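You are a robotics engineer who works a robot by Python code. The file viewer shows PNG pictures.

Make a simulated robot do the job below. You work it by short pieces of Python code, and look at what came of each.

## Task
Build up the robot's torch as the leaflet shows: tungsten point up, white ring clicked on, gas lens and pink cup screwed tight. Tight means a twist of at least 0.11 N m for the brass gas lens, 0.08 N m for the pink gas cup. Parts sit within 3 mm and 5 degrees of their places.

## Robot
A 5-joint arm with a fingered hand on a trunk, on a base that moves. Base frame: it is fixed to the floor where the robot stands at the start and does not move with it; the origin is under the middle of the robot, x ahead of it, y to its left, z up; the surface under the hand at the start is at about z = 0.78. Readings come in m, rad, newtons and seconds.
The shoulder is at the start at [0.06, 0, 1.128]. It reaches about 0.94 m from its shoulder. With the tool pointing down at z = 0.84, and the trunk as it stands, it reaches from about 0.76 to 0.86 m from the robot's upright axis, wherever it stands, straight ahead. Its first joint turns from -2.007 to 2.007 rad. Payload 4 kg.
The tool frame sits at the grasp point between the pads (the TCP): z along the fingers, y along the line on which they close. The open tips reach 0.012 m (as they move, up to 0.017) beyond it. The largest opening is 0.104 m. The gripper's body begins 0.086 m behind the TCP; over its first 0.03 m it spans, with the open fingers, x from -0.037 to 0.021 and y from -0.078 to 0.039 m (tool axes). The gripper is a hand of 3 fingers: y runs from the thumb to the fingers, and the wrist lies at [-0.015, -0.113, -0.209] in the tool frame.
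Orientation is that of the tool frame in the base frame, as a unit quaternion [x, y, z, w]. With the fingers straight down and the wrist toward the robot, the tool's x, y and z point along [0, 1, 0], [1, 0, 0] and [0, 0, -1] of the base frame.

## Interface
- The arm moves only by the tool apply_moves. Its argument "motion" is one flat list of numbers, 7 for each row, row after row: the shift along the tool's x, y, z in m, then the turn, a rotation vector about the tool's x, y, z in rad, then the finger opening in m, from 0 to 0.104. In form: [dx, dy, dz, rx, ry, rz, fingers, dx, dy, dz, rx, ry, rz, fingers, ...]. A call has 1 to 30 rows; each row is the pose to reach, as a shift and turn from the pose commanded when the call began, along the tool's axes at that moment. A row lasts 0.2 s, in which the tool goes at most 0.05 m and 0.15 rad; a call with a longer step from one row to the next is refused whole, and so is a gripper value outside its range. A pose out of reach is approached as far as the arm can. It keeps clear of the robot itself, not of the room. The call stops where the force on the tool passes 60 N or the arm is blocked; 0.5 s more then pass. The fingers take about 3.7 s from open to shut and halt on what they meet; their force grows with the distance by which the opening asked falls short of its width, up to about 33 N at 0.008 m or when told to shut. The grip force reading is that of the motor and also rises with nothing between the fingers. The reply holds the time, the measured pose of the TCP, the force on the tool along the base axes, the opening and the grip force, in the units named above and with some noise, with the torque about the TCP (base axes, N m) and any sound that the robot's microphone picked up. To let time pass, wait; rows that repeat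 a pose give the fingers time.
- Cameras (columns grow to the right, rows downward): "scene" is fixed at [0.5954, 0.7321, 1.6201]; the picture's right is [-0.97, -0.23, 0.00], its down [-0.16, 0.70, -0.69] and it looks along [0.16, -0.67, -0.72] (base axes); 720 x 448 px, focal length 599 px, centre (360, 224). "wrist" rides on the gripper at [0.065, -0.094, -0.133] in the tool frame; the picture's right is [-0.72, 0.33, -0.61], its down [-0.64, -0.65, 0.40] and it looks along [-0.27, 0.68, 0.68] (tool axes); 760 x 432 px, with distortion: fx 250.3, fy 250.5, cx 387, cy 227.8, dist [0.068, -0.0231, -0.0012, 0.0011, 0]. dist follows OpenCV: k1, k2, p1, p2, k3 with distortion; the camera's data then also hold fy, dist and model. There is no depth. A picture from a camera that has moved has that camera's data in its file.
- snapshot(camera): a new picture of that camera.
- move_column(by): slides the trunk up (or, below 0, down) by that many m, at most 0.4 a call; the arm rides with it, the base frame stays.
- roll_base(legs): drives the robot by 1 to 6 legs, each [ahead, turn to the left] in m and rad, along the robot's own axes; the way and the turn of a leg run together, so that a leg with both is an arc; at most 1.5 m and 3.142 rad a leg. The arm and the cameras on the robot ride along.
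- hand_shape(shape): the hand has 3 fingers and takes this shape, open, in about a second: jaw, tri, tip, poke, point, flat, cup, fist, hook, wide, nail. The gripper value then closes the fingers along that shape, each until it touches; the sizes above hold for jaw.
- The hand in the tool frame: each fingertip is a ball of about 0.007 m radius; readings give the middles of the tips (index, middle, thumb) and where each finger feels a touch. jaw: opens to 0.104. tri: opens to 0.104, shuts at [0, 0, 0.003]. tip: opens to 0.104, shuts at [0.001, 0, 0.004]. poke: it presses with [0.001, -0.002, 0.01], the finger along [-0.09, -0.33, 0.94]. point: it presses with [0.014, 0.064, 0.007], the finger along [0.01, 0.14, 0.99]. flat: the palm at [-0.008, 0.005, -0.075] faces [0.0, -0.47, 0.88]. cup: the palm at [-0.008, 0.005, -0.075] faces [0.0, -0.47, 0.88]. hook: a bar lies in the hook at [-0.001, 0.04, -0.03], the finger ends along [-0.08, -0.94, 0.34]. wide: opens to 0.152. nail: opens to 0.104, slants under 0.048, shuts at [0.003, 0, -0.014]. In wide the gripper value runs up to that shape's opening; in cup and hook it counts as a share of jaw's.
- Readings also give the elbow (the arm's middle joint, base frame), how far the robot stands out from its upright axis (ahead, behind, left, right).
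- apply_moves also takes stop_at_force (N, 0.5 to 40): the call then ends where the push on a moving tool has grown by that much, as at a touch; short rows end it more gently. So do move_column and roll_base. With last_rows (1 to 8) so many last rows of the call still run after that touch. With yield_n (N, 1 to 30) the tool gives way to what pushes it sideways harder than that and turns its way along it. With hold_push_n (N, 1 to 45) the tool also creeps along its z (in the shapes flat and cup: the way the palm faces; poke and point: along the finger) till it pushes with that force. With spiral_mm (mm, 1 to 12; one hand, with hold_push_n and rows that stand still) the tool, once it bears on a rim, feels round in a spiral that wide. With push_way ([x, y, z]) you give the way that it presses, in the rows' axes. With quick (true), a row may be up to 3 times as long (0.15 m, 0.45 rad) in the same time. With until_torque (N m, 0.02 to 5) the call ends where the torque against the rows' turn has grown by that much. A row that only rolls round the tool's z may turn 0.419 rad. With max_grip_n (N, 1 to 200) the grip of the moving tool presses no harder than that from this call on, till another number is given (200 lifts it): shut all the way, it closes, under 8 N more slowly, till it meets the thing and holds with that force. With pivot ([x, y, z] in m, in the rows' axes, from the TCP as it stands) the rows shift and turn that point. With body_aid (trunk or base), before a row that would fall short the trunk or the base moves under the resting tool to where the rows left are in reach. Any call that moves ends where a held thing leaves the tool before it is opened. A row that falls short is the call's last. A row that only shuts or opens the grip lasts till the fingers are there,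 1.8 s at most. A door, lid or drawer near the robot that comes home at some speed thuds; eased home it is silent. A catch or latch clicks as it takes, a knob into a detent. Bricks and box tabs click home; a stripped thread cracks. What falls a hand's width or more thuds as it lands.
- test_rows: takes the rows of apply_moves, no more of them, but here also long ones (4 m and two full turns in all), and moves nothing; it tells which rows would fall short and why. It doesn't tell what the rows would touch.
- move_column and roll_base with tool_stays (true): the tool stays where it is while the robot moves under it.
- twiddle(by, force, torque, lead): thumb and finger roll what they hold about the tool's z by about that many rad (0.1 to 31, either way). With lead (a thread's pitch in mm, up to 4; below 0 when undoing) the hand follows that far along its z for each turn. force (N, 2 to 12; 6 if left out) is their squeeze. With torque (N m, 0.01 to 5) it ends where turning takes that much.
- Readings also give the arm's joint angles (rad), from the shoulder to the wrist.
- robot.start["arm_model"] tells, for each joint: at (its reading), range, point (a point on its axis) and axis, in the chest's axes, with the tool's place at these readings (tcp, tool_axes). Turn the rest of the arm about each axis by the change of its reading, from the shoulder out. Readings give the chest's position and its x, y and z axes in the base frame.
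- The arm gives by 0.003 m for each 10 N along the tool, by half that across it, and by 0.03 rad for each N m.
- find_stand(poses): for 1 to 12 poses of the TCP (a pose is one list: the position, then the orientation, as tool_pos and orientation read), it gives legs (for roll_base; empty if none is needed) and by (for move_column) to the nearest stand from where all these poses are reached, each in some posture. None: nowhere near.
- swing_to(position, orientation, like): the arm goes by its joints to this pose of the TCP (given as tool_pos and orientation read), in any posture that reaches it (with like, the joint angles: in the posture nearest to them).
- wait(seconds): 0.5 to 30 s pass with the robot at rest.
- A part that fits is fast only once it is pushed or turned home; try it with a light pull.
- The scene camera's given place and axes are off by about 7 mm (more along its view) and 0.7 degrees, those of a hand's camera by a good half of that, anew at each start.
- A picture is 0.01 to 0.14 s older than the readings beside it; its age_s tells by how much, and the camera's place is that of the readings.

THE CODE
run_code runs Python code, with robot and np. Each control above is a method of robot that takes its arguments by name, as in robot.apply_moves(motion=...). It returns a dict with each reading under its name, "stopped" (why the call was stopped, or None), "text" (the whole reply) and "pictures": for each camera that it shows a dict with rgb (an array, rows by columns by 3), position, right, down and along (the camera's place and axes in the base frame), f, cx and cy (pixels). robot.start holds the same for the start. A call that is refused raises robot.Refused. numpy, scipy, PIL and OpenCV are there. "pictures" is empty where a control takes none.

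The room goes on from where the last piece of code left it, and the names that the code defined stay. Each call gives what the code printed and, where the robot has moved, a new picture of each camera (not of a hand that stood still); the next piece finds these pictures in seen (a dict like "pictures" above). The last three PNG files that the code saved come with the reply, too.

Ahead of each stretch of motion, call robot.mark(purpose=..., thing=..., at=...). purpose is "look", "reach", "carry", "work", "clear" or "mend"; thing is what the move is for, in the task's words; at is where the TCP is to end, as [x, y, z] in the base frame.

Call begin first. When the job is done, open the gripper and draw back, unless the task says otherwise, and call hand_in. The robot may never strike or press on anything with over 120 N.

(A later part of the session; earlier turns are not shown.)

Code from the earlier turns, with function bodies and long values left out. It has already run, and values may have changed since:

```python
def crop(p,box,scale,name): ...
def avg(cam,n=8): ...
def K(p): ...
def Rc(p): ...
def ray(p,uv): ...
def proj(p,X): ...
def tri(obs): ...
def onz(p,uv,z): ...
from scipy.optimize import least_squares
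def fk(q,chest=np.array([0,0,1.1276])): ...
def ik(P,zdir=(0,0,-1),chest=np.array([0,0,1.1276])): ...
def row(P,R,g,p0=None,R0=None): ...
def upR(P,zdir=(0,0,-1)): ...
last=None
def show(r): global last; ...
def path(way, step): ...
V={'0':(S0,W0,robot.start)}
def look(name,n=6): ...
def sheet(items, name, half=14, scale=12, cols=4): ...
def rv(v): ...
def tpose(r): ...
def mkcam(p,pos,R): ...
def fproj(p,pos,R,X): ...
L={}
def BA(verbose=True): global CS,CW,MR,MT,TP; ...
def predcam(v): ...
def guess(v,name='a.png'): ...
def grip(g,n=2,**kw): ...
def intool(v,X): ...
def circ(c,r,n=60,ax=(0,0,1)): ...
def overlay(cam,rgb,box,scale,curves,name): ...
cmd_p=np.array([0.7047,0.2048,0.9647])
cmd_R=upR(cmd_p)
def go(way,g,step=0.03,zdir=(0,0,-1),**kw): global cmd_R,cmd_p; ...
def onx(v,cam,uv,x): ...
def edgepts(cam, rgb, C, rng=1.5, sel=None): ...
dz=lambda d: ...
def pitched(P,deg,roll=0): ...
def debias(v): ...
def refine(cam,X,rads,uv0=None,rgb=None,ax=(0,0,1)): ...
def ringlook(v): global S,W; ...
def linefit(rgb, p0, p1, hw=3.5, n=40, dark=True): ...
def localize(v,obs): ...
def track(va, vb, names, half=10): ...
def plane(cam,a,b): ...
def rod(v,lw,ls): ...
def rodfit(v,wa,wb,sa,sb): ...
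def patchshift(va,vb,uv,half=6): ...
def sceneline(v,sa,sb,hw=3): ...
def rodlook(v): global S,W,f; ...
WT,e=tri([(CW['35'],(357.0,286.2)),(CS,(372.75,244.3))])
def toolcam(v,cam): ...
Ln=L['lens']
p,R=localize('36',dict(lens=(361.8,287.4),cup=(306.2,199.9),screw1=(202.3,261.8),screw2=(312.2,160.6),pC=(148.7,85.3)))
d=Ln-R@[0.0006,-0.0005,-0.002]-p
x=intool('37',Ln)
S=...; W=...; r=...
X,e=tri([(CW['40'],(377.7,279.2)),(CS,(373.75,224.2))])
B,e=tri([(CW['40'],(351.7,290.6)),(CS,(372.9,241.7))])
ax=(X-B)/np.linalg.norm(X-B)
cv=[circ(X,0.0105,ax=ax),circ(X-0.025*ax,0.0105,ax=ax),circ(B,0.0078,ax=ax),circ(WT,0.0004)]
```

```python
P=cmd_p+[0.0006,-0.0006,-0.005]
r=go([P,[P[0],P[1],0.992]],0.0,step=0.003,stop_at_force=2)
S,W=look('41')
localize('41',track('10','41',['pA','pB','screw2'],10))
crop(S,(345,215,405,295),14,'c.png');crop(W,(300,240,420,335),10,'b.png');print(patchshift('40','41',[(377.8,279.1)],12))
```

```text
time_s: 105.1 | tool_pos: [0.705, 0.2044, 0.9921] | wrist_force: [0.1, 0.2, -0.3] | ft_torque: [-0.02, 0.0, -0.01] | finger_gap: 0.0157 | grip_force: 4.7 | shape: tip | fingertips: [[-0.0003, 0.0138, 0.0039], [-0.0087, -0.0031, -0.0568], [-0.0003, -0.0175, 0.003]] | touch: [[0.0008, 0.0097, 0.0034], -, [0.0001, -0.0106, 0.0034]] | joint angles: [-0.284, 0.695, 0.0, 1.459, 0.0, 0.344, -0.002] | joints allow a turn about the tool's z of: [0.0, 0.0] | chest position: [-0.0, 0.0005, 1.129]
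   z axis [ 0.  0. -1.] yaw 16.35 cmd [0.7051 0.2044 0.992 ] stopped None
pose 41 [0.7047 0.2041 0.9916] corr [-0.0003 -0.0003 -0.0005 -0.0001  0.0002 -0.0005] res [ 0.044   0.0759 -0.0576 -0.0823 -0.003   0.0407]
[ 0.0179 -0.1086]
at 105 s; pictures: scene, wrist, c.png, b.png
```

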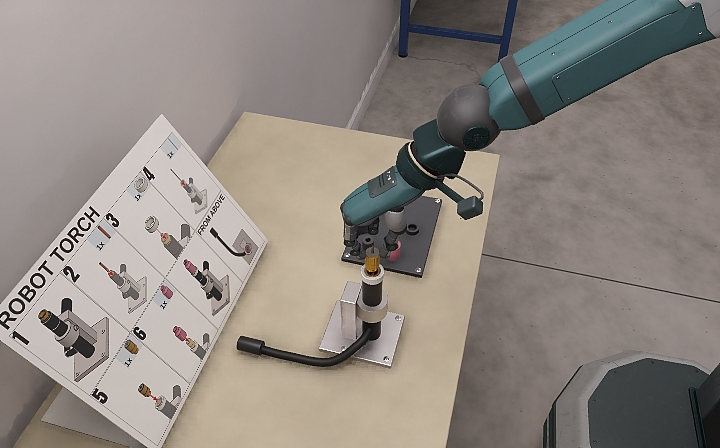

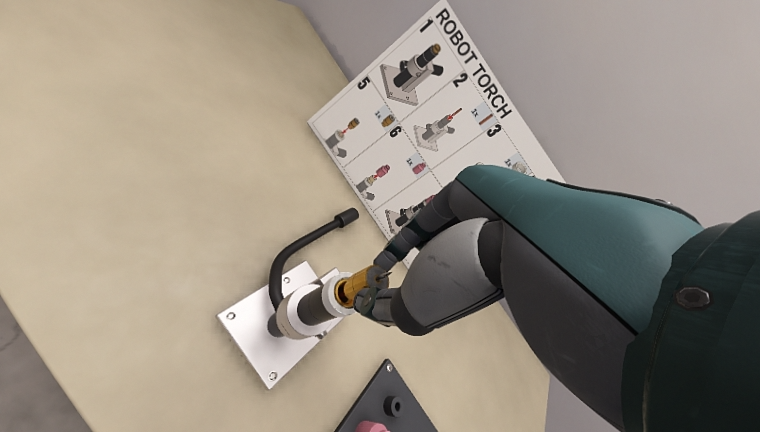

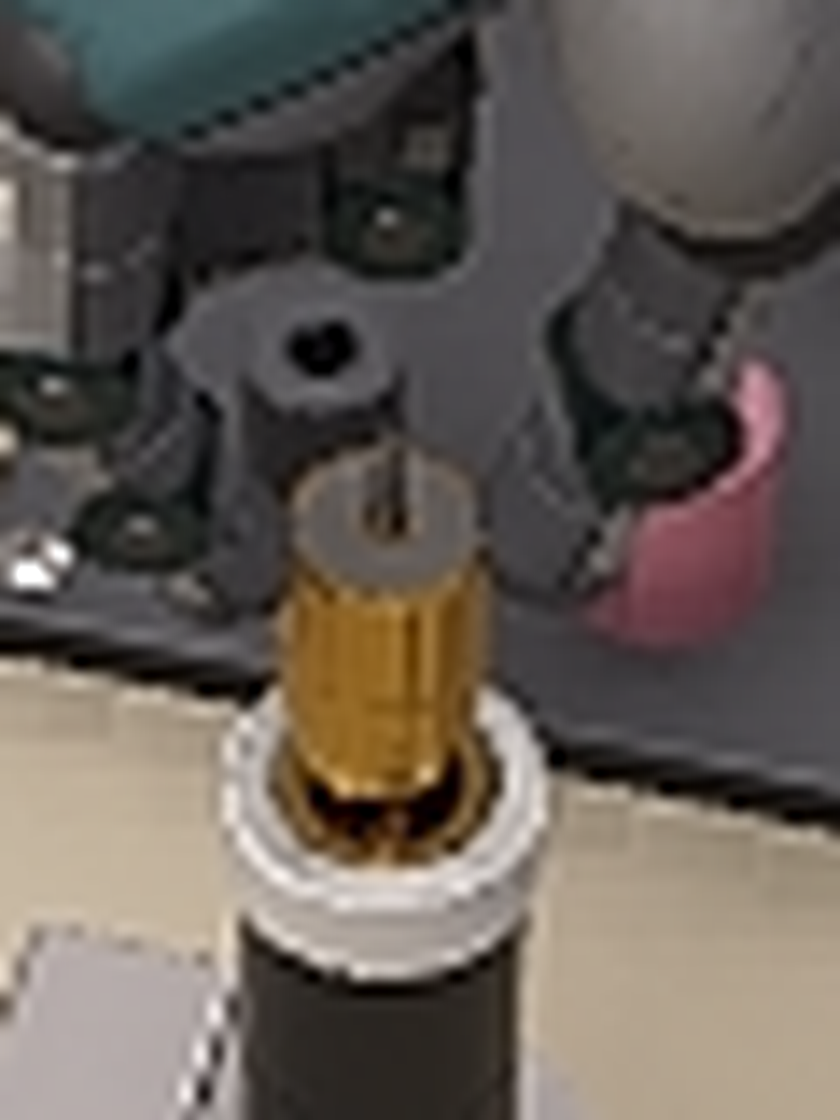

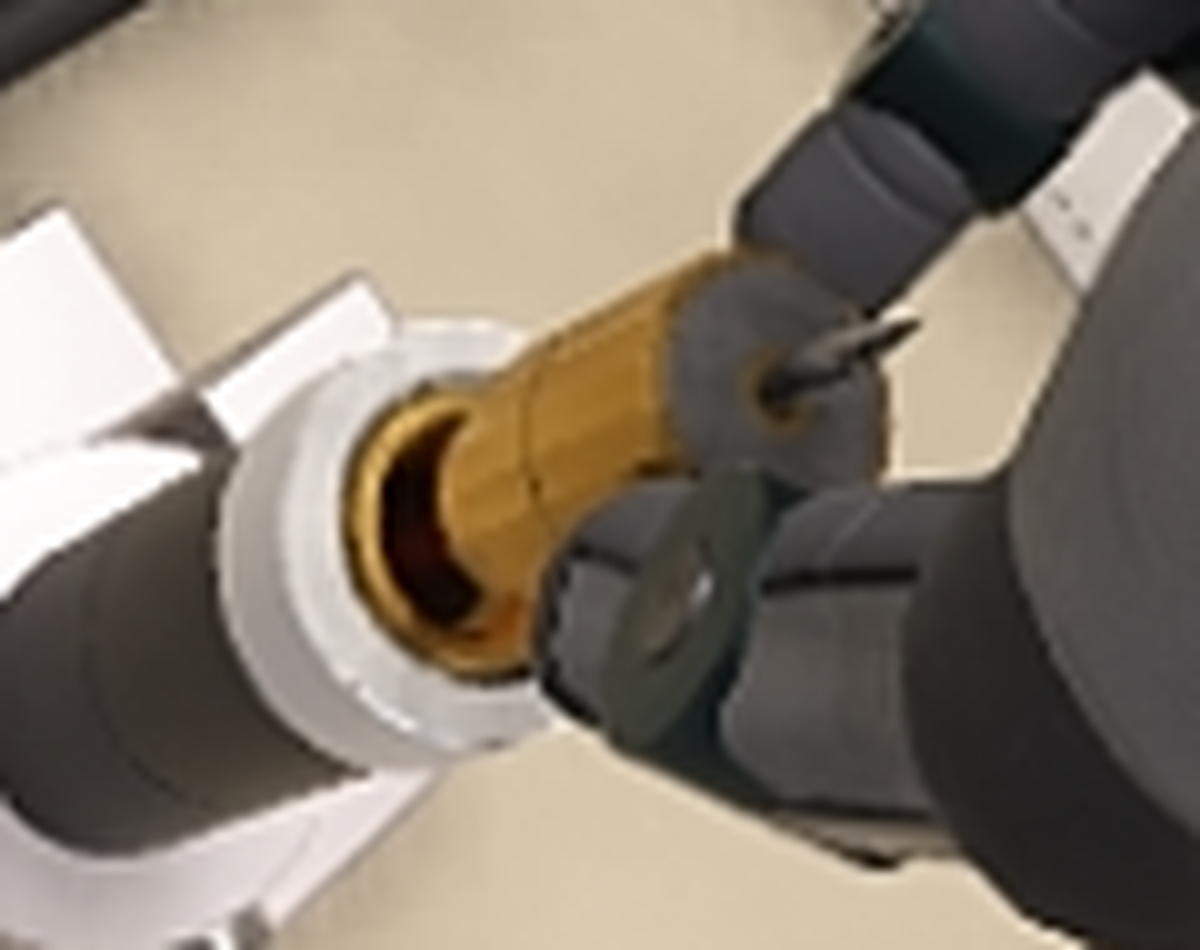

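```python
r=go([cmd_p[0]-0.0003,cmd_p[1]+0.0003,0.976],0.0,step=0.0015,stop_at_force=2.5)
def lenslook(v,ref='41'):
    global S,W
    S,W=look(v)
    localize(v,track(ref,v,['pA','pB','screw2'],10))
    T=L['torch'];print('torch in tool',intool(v,T),'axis at pinch',intool(v,[T[0],T[1],TP[v][0][2]-0.0035]))
    cv=[np.array([T+dz(h) for h in (0.025,0.030,0.035,0.057)])]
    overlay(CS,S['rgb'],(345,215,405,295),14,cv,'c.png');overlay(CW[v],W['rgb'],(310,235,430,330),10,cv,'b.png')
lenslook('42')
```

```text
time_s: 107.3 | tool_pos: [0.705, 0.2048, 0.9845] | wrist_force: [0.0, -0.4, -1.1] | ft_torque: [-0.01, -0.01, -0.02] | finger_gap: 0.0157 | grip_force: 4.9 | shape: tip | fingertips: [[0.0001, 0.0151, 0.0038], [-0.0087, -0.0031, -0.0568], [-0.0003, -0.0175, 0.003]] | touch: [[0.0009, 0.0107, 0.0036], -, [-0.001, -0.0106, 0.003]] | joint angles: [-0.284, 0.703, 0.0, 1.466, 0.0, 0.328, 0.0] | joints allow a turn about the tool's z of: [0.0, 0.0] | chest position: [0.0001, 0.0004, 1.129] | stopped in row 9: the force on the tool changed by as much as was asked; the commanded pose now lies on the row's line, as far along as the tool got
   z axis [ 0.  0. -1.] yaw 16.42 cmd [0.705  0.2045 0.9845] stopped stopped in row 9: the force on the tool changed by as much as was asked; the commanded pose now lies on the row's line, as far along as the tool got
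pose 42 [0.704  0.2046 0.984 ] corr [-0.001  -0.0002 -0.0005 -0.0001  0.0008 -0.0013] res [-0.0274  0.0451  0.0159 -0.1077 -0.0205  0.1289]
torch in tool [ 0.0008 -0.0009  0.0315] axis at pinch [ 0.0008 -0.001   0.0035]
at 107 s; pictures: scene, wrist, c.png, b.png
```

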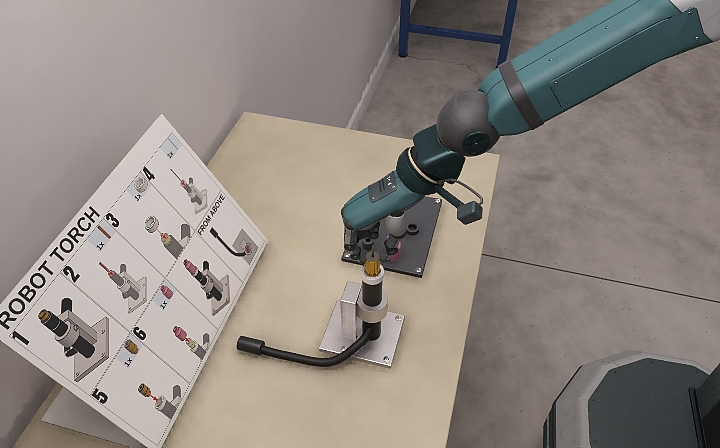

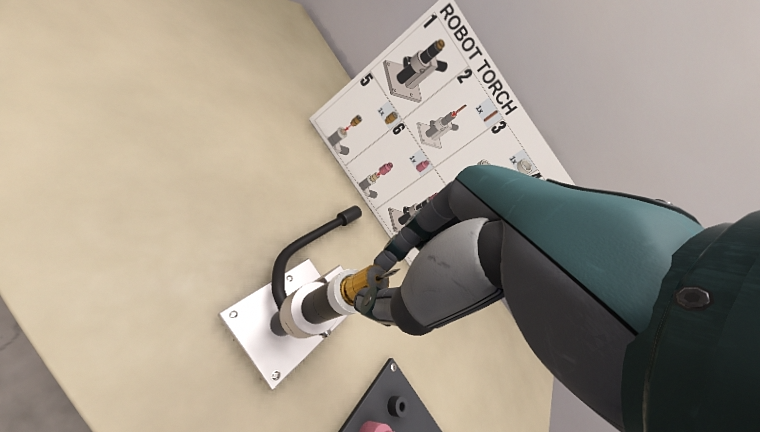

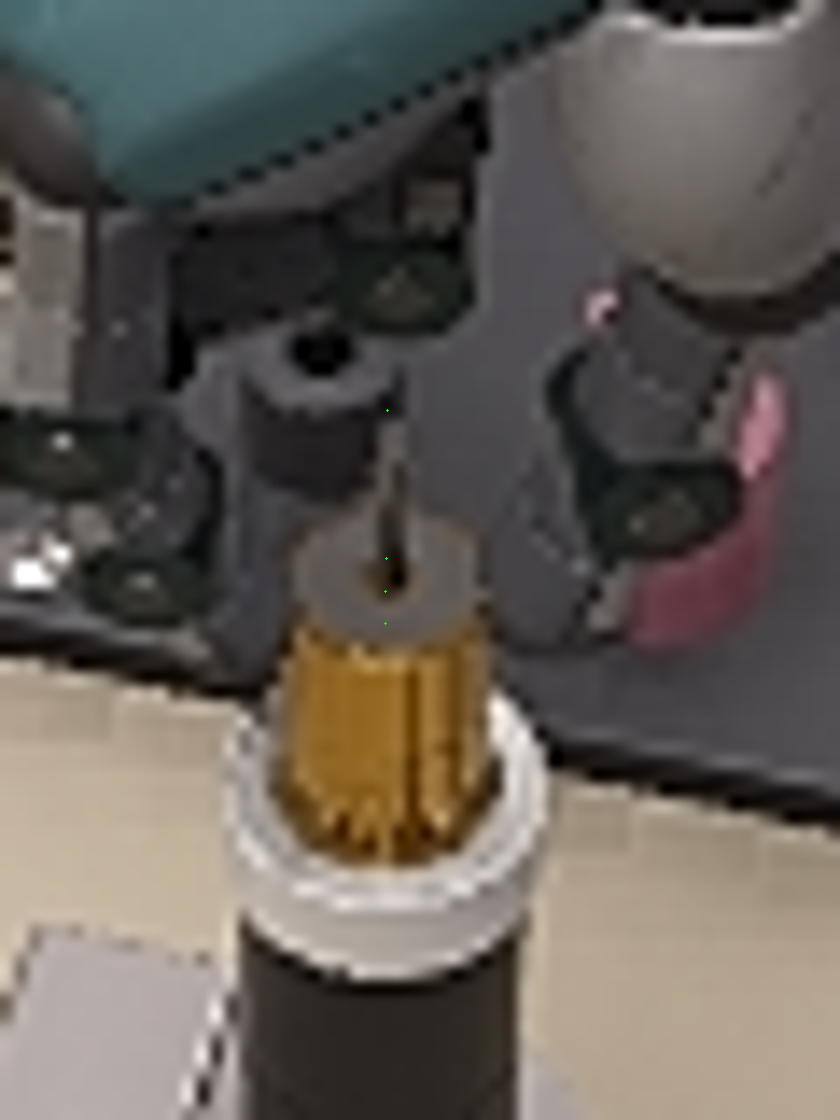

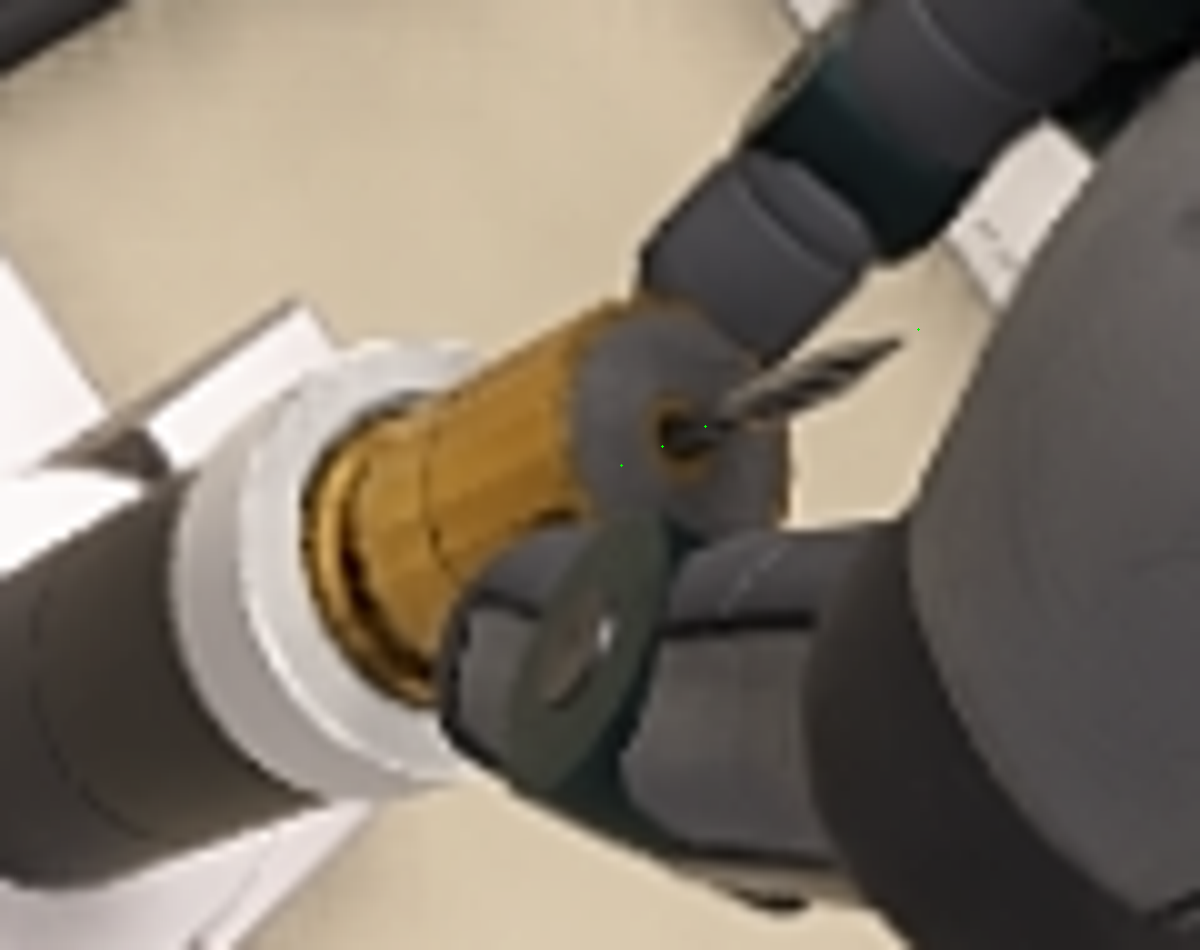

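```python
robot.mark(purpose='work',thing='brass gas lens',at=[0.705,0.2046,0.979])
r=robot.twiddle(by=6.28,force=6,torque=0.07,lead=1.0);show(r)
lenslook('43','42')
```

```text
time_s: 127.8 | tool_pos: [0.7037, 0.2036, 0.9822] | wrist_force: [0.3, 0.3, 0.2] | ft_torque: [0.01, -0.01, -0.02] | finger_gap: 0.0201 | grip_force: 0.1 | shape: tip | fingertips: [[0.009, 0.0173, 0.0032], [-0.0077, -0.0024, -0.0491], [-0.008, -0.0181, 0.0027]] | joint angles: [-0.284, 0.707, 0.0, 1.466, 0.0, 0.325, 0.0] | chest position: [-0.0, 0.0004, 1.129] | fingers rolled: 6.318 | strokes: 10
   z axis [ 0.  0. -1.] yaw 16.35 cmd [0.705  0.2045 0.9845] stopped None
pose 43 [0.7039 0.2041 0.9824] corr [ 0.0002  0.0005  0.0002  0.0001 -0.0003 -0.0003] res [-0.0263  0.002   0.0012 -0.0544  0.0313  0.0374]
torch in tool [ 0.0013 -0.0008  0.0298] axis at pinch [ 0.0013 -0.0008  0.0035]
at 128 s; pictures: scene, wrist, c.png, b.png
```

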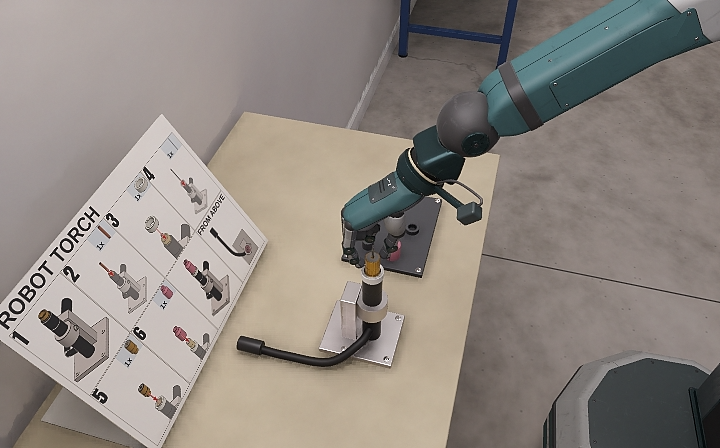

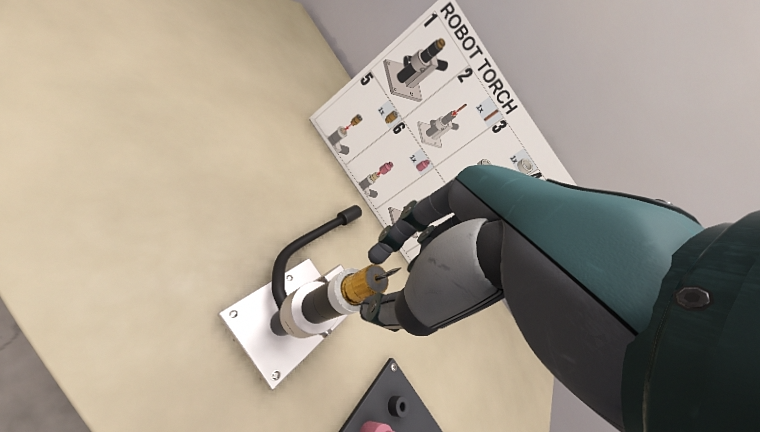

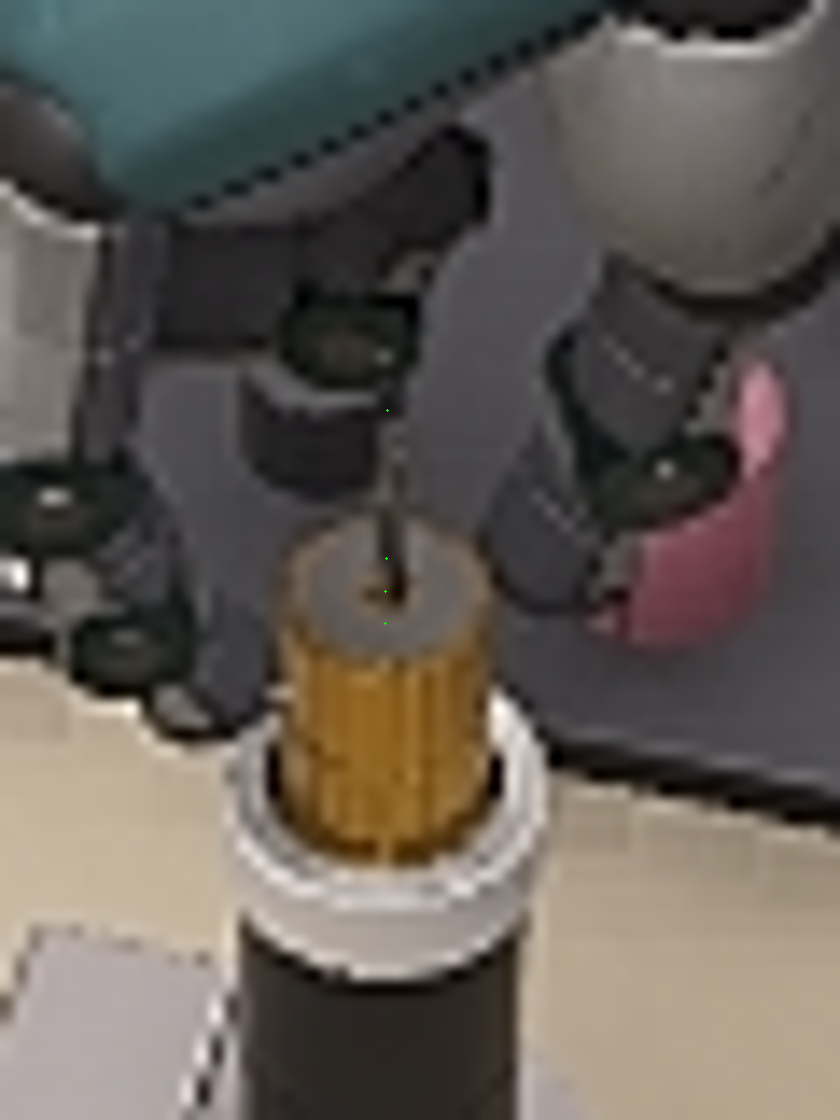

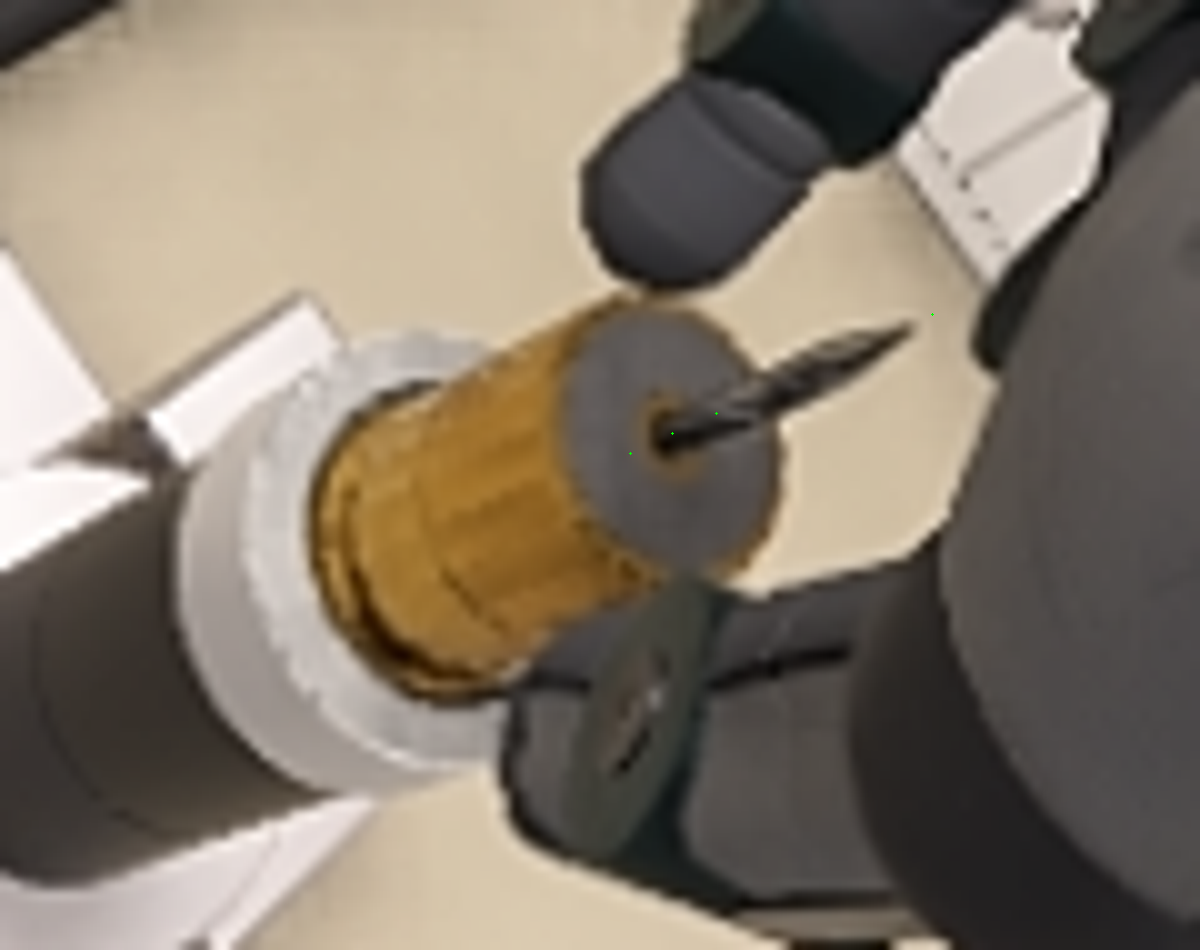

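```python
r=robot.twiddle(by=18,force=10,torque=0.15,lead=2.5);show(r)
lenslook('44','43')
```

```text
time_s: 191.9 | tool_pos: [0.7041, 0.206, 0.9786] | wrist_force: [-0.5, 0.1, -0.3] | ft_torque: [0.0, 0.01, -0.01] | finger_gap: 0.0384 | grip_force: 0.0 | shape: tip | fingertips: [[0.0002, 0.026, 0.004], [-0.0093, -0.0032, -0.0468], [-0.0003, -0.0272, 0.0034]] | joint angles: [-0.29, 0.714, 0.0, 1.466, 0.0, 0.314, -0.04] | chest position: [-0.0, 0.0005, 1.129] | fingers rolled: 12.497 | strokes: 17 | stopped: it turns too hard, or the strokes slip, at about 0.03 N m
   z axis [ 0.0092 -0.0214 -0.9997] yaw 18.55 cmd [0.705  0.2045 0.9845] stopped it turns too hard, or the strokes slip, at about 0.03 N m
pose 44 [0.704  0.2062 0.9787] corr [-0.0001  0.0002  0.0001  0.0001 -0.0001 -0.0027] res [ 0.0493 -0.0298 -0.0777 -0.0691  0.0295  0.1267]
torch in tool [-0.     -0.0015  0.0261] axis at pinch [-0.0006 -0.0015  0.0035]
at 192 s; pictures: scene, wrist, c.png, b.png
```

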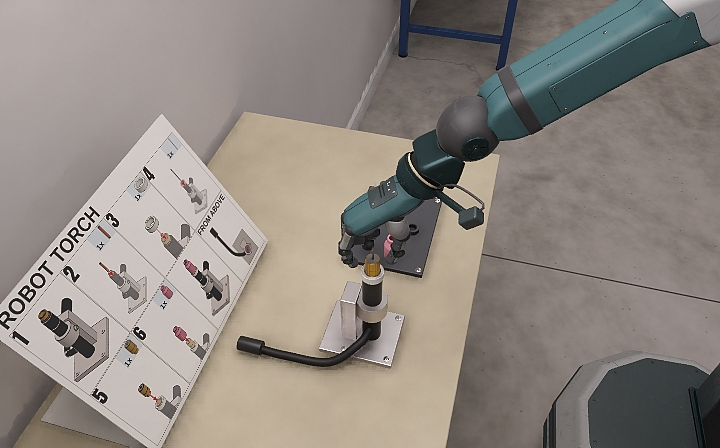

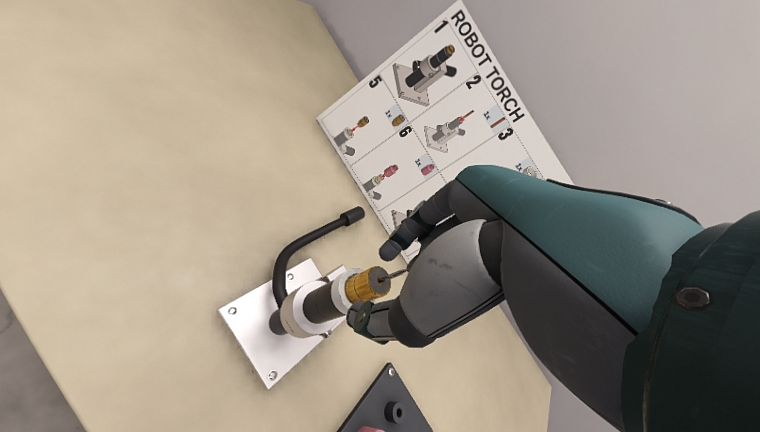

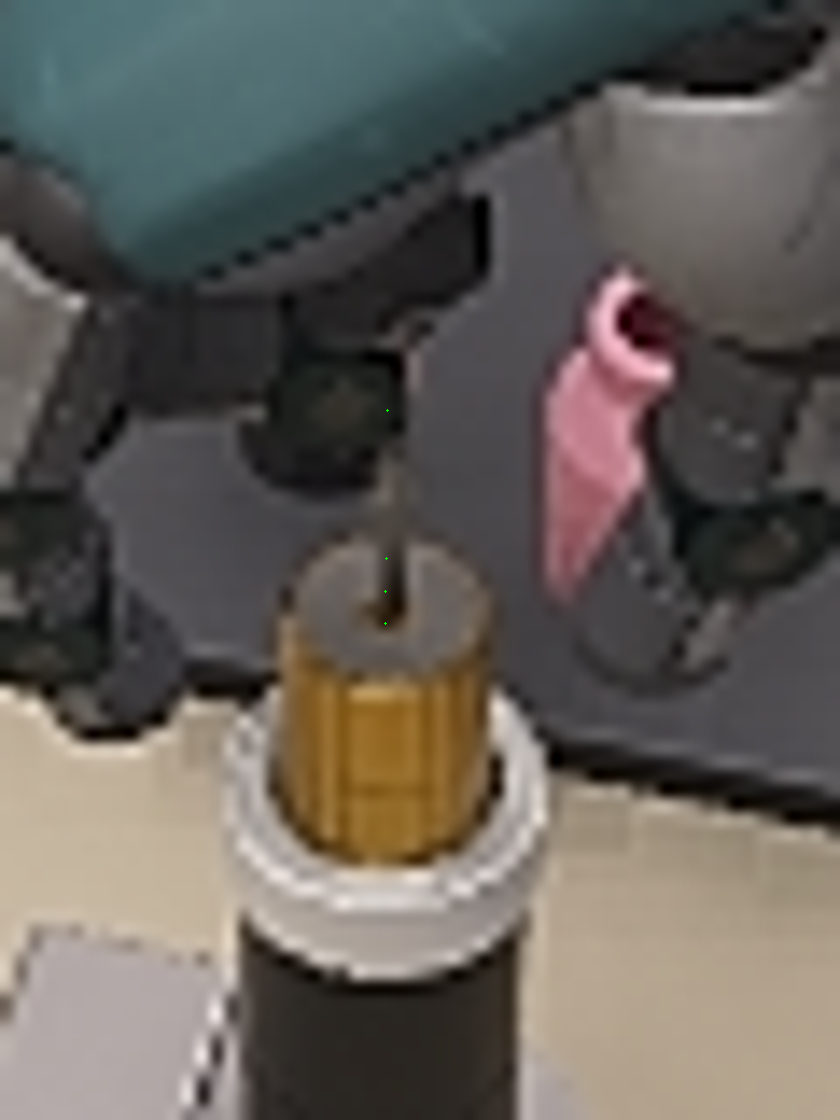

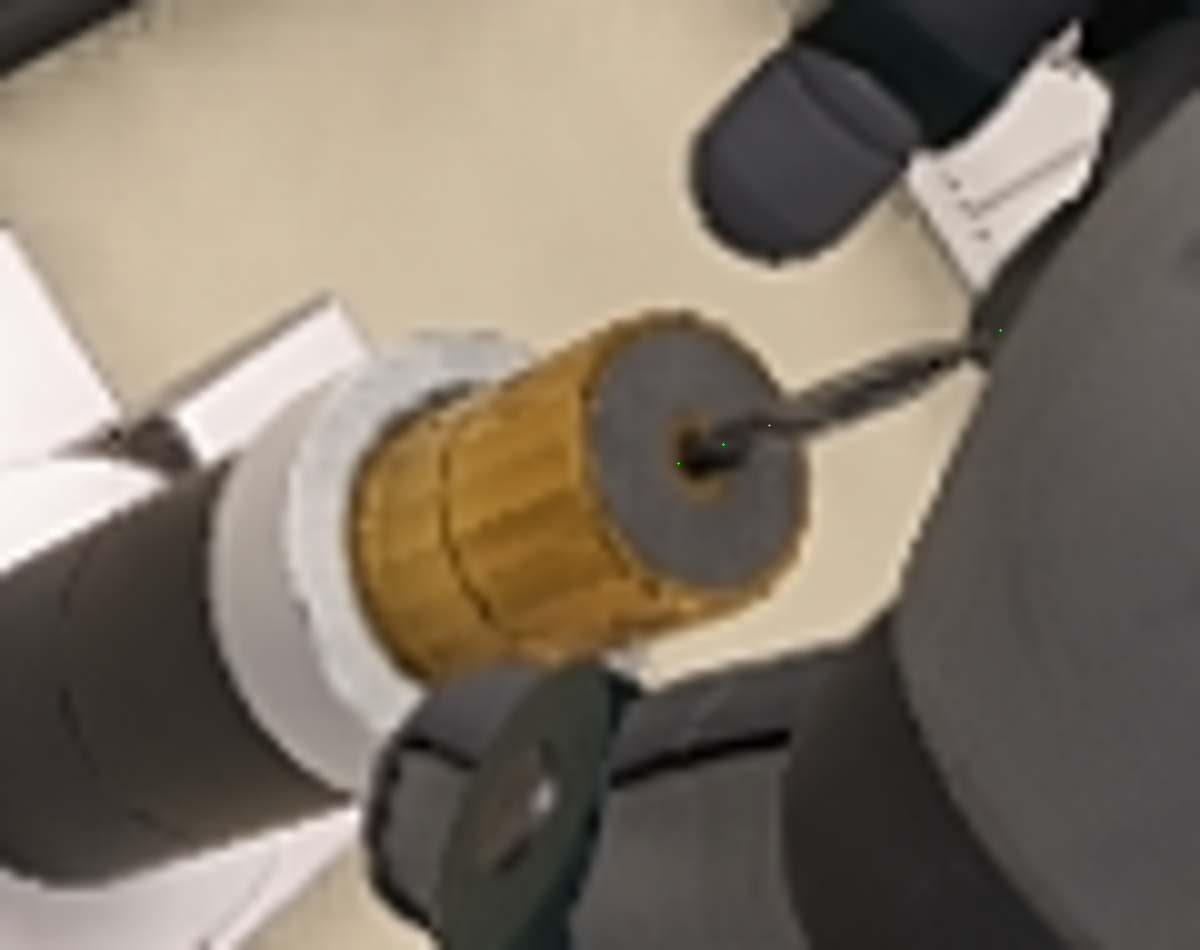

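```python
import re,ast
def tr_tips(rw):
    t=robot.test_rows(motion=[float(x) for x in rw])['text']
    return np.array(ast.literal_eval(re.search(r'\(base frame\): (\[\[.*\]\])',t).group(1)))
def sync_cmd():
    global cmd_p,cmd_R
    rng=np.random.default_rng(0);D=rng.uniform(-1,1,(14,3));D[7:]=-D[:7]+rng.uniform(-.002,.002,(7,3))
    Y=np.array([tr_tips(list(d)+[0,0,0,0.03]).mean(0) for d in D])
    M=np.linalg.lstsq(np.c_[D,np.ones(len(D))],Y,rcond=None)[0]
    u,_,vt=np.linalg.svd(M[:3].T);cmd_R=u@vt;cmd_p=M[3]-cmd_R@np.mean(last['fingertips'],0)
    print('cmd',cmd_p,cmd_R[:,2],np.degrees(np.arctan2(cmd_R[1,1],cmd_R[0,1])))
sync_cmd()
PIV=np.array([0.0006,-0.0012,0.0035])
def pinchpose(C,yaw):
    # tool pose with the pinch point at C and the pinch line level, at that heading
    idx=[0,1,3,5,6];y=np.array([np.cos(yaw),np.sin(yaw),0])
    def full(x):
        q=np.zeros(7);q[idx]=x;return q
    def f(x):
        p,R=fk(full(x));return np.r_[p+R@PIV-C,0.3*(R[:,1]-y)]
    s=least_squares(f,[-0.284,0.71,1.466,0.32,0.0]);p,R=fk(full(s.x));u,_,vt=np.linalg.svd(R)
    return p,u@vt,s.x
T=L['torch'];C=np.array([T[0],T[1],0.9735])
for a in (0,10,20,30,40):
    p,R,q=pinchpose(C,np.radians(16.3-a))
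    print(a,p,q,'point in tool',R.T@(WT-p),robot.test_rows(motion=[float(x) for x in row(p,R,0.03,cmd_p,cmd_R)])['text'].split('\n')[0])
X,e=tri([(CW['44'],(379.7,280.7)),(CS,(372.55,258.6))]);print(X-T,e)
```

```text
cmd [0.7036 0.2062 0.979 ] [ 0.0071 -0.0267 -0.9996] 18.70222045966371
0 [0.7041 0.2049 0.977 ] [-0.2855  0.7148  1.4683  0.3126  0.0014] point in tool [ 0.0011 -0.0014 -0.0328] every row is in reach
10 [0.7041 0.2042 0.9769] [-0.2744  0.7054  1.497   0.283   0.2066] point in tool [ 0.0056 -0.0015 -0.0325] every row is in reach
20 [0.7039 0.2035 0.9767] [-0.2646  0.6877  1.5539  0.2107  0.4168] point in tool [ 0.0103 -0.0015 -0.0315] every row is in reach
30 [0.7035 0.2029 0.9765] [-0.2563  0.6657  1.6401  0.0824  0.6377] point in tool [ 0.0157 -0.0016 -0.0296] every row is in reach
40 [0.7029 0.2023 0.976 ] [-0.2502  0.6511  1.7587 -0.1379  0.8813] point in tool [ 0.0222 -0.0017 -0.0257] every row is in reach
[ 0.     -0.0001  0.027 ] [np.float64(1.5857724479328807e-05), np.float64(1.585772447937622e-05)]
at 192 s; pictures: scene, wrist
```

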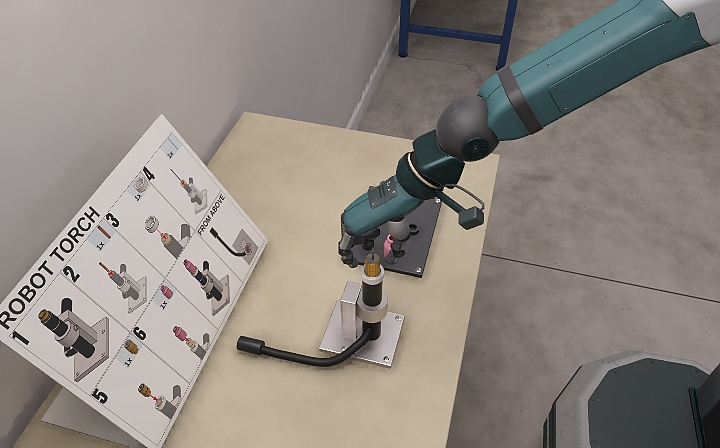

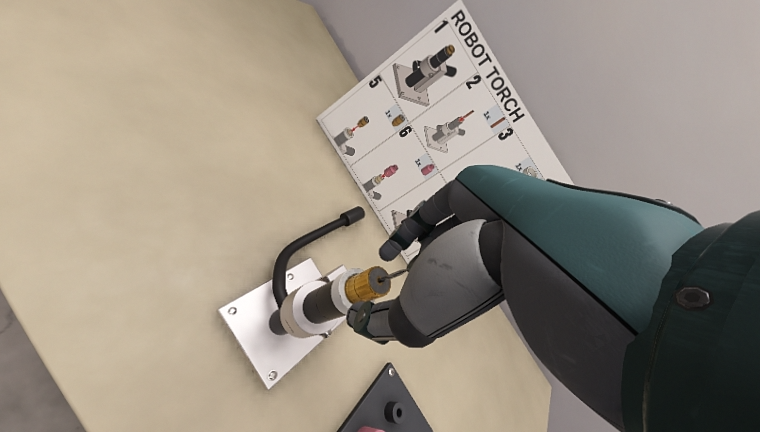

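```python
ang=None;OFF=np.array([0.0005,-0.0003,0.0])
def setpose(p,R,g,n=2,**kw):
    global cmd_p,cmd_R
    rw=np.array(row(p,R,g,cmd_p,cmd_R));rows=[]
    for i in range(n): rows+=list(rw[:6]*(i+1)/n)+[g]
    r=robot.apply_moves(motion=[float(x) for x in rows],**kw);cmd_p,cmd_R=p,R;show(r);return r
def stroke(a1,g=0.0,da=2.0,**kw):
    global cmd_p,cmd_R,ang
    n=int(np.ceil(abs(a1-ang)/da));rows=[]
    for a in np.linspace(ang,a1,n+1)[1:]:
        p,R=pinchpose(C+OFF,np.radians(16.3-a));rows+=row(p,R,g,cmd_p,cmd_R)
    r=robot.apply_moves(motion=[float(x) for x in rows],**kw);cmd_p,cmd_R,ang=p,R,a1;show(r)
    if r['stopped']: sync_cmd();ang=16.3-np.degrees(np.arctan2(cmd_R[1,1],cmd_R[0,1]))
    return r
def twist(n=5):
    rs=[last]+[robot.wait(seconds=0.5) for _ in range(n)]
    tq=np.array([x['ft_torque'] for x in rs]);F=np.mean([x['mean force'] for x in rs[1:]],0)
    t=tq.mean(0)+np.cross(cmd_p-OFF-C,F)
    print('torque',t,'z samples',tq[:,2],'force',F,[l for x in rs[1:] for l in x['text'].split('\n') if 'heard' in l]);return t
robot.mark(purpose='work',thing='brass gas lens',at=[0.7045,0.2035,0.977])
ang=2;p,R=pinchpose(C+OFF,np.radians(16.3-ang))
setpose(p,R,0.03,n=2)
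grip(0.0,n=1,max_grip_n=6);grip(0.0,n=1,max_grip_n=20)
look('45')
stroke(14);twist(4)
S,W=look('46')
crop(V['45'][1],(310,235,430,330),10,'a.png');crop(W,(310,235,430,330),10,'b.png');crop(S,(340,215,410,295),14,'c.png')
```

```text
Traceback (most recent call last):
  File "code59", line 22, in <module>
    ang=2;p,R=pinchpose(C+OFF,np.radians(16.3-ang))
          ^^^
ValueError: too many values to unpack (expected 2)
at 192 s; pictures: none, as the robot has not moved
```

```python
_pp=pinchpose
pinchpose=lambda C,yaw:_pp(C,yaw)[:2]
ang=2;p,R=pinchpose(C+OFF,np.radians(16.3-ang))
setpose(p,R,0.03,n=2)
grip(0.0,n=1,max_grip_n=6);grip(0.0,n=1,max_grip_n=20)
look('45')
stroke(14);twist(4)
S,W=look('46')
crop(V['45'][1],(310,235,430,330),10,'a.png');crop(W,(310,235,430,330),10,'b.png');crop(S,(340,215,410,295),14,'c.png')
```

```text
time_s: 192.8 | tool_pos: [0.7059, 0.2048, 0.9755] | wrist_force: [0.2, -1.2, -0.2] | ft_torque: [0.02, -0.04, -0.01] | finger_gap: 0.0324 | grip_force: 4.4 | shape: tip | fingertips: [[-0.0001, 0.0207, 0.0031], [-0.0084, -0.0042, -0.0494], [0.0008, -0.021, 0.0016]] | joint angles: [-0.283, 0.717, 0.0, 1.47, 0.0, 0.311, 0.04] | joints allow a turn about the tool's z of: [0.0, 0.0] | chest position: [-0.0, 0.0004, 1.129]
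   z axis [-0.0056  0.0221 -0.9997] yaw 14.29 cmd [0.7047 0.2044 0.977 ] stopped None
time_s: 194.3 | tool_pos: [0.7057, 0.2043, 0.9759] | wrist_force: [-1.2, -0.4, 0.7] | mean force: [-0.65, -0.1, 0.03] | ft_torque: [-0.03, -0.01, 0.01] | finger_gap: 0.0172 | grip_force: 6.4 | shape: tip | fingertips: [[0.0001, 0.0132, 0.0035], [-0.009, -0.0027, -0.0523], [-0.0002, -0.0169, 0.003]] | touch: [[0.0006, 0.0108, 0.0048], -, [0.0012, -0.0108, 0.0032]] | joint angles: [-0.283, 0.716, 0.0, 1.471, 0.0, 0.309, 0.04] | joints allow a turn about the tool's z of: [0.0, 0.0] | chest position: [-0.0001, 0.0003, 1.129]
   z axis [-0.0044  0.0237 -0.9997] yaw 14.38 cmd [0.7047 0.2044 0.977 ] stopped None
time_s: 195.0 | tool_pos: [0.7058, 0.2034, 0.9773] | wrist_force: [-0.3, -3.2, 0.5] | mean force: [-0.76, -2.06, 0.0] | ft_torque: [-0.02, 0.0, -0.03] | finger_gap: 0.0165 | grip_force: 20.0 | shape: tip | fingertips: [[0.0024, 0.013, 0.0035], [-0.0074, -0.002, -0.0576], [-0.0013, -0.0163, 0.0021]] | touch: [[0.0027, 0.0083, 0.0038], -, [0.0008, -0.011, 0.0029]] | joint angles: [-0.281, 0.716, 0.0, 1.471, 0.0, 0.309, 0.038] | joints allow a turn about the tool's z of: [0.0, 0.0] | chest position: [-0.0, -0.0001, 1.129]
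   z axis [-0.0044  0.0237 -0.9997] yaw 14.29 cmd [0.7047 0.2044 0.977 ] stopped None
time_s: 196.7 | tool_pos: [0.7037, 0.2024, 0.976] | wrist_force: [-3.4, -0.1, 0.3] | ft_torque: [-0.03, -0.03, 0.03] | finger_gap: 0.0134 | grip_force: 20.2 | shape: tip | fingertips: [[0.0094, 0.0112, 0.0046], [-0.0074, -0.002, -0.0576], [0.0005, -0.0162, 0.0028]] | touch: [[0.0063, 0.0071, 0.003], -, [0.0008, -0.0114, 0.0028]] | joint angles: [-0.269, 0.702, 0.0, 1.518, 0.0, 0.255, 0.29] | joints allow a turn about the tool's z of: [0.0, 0.0] | chest position: [-0.0003, 0.0002, 1.129]
   z axis [-0.0063  0.1774 -0.9841] yaw 2.27 cmd [0.7046 0.2036 0.9768] stopped None
torque [-0.0517  0.0048  0.0859] z samples [0.03 0.1  0.09 0.05 0.04] force [ 2.8225 16.51    0.5075] []
at 199 s; pictures: scene, wrist, a.png, b.png, c.png
```

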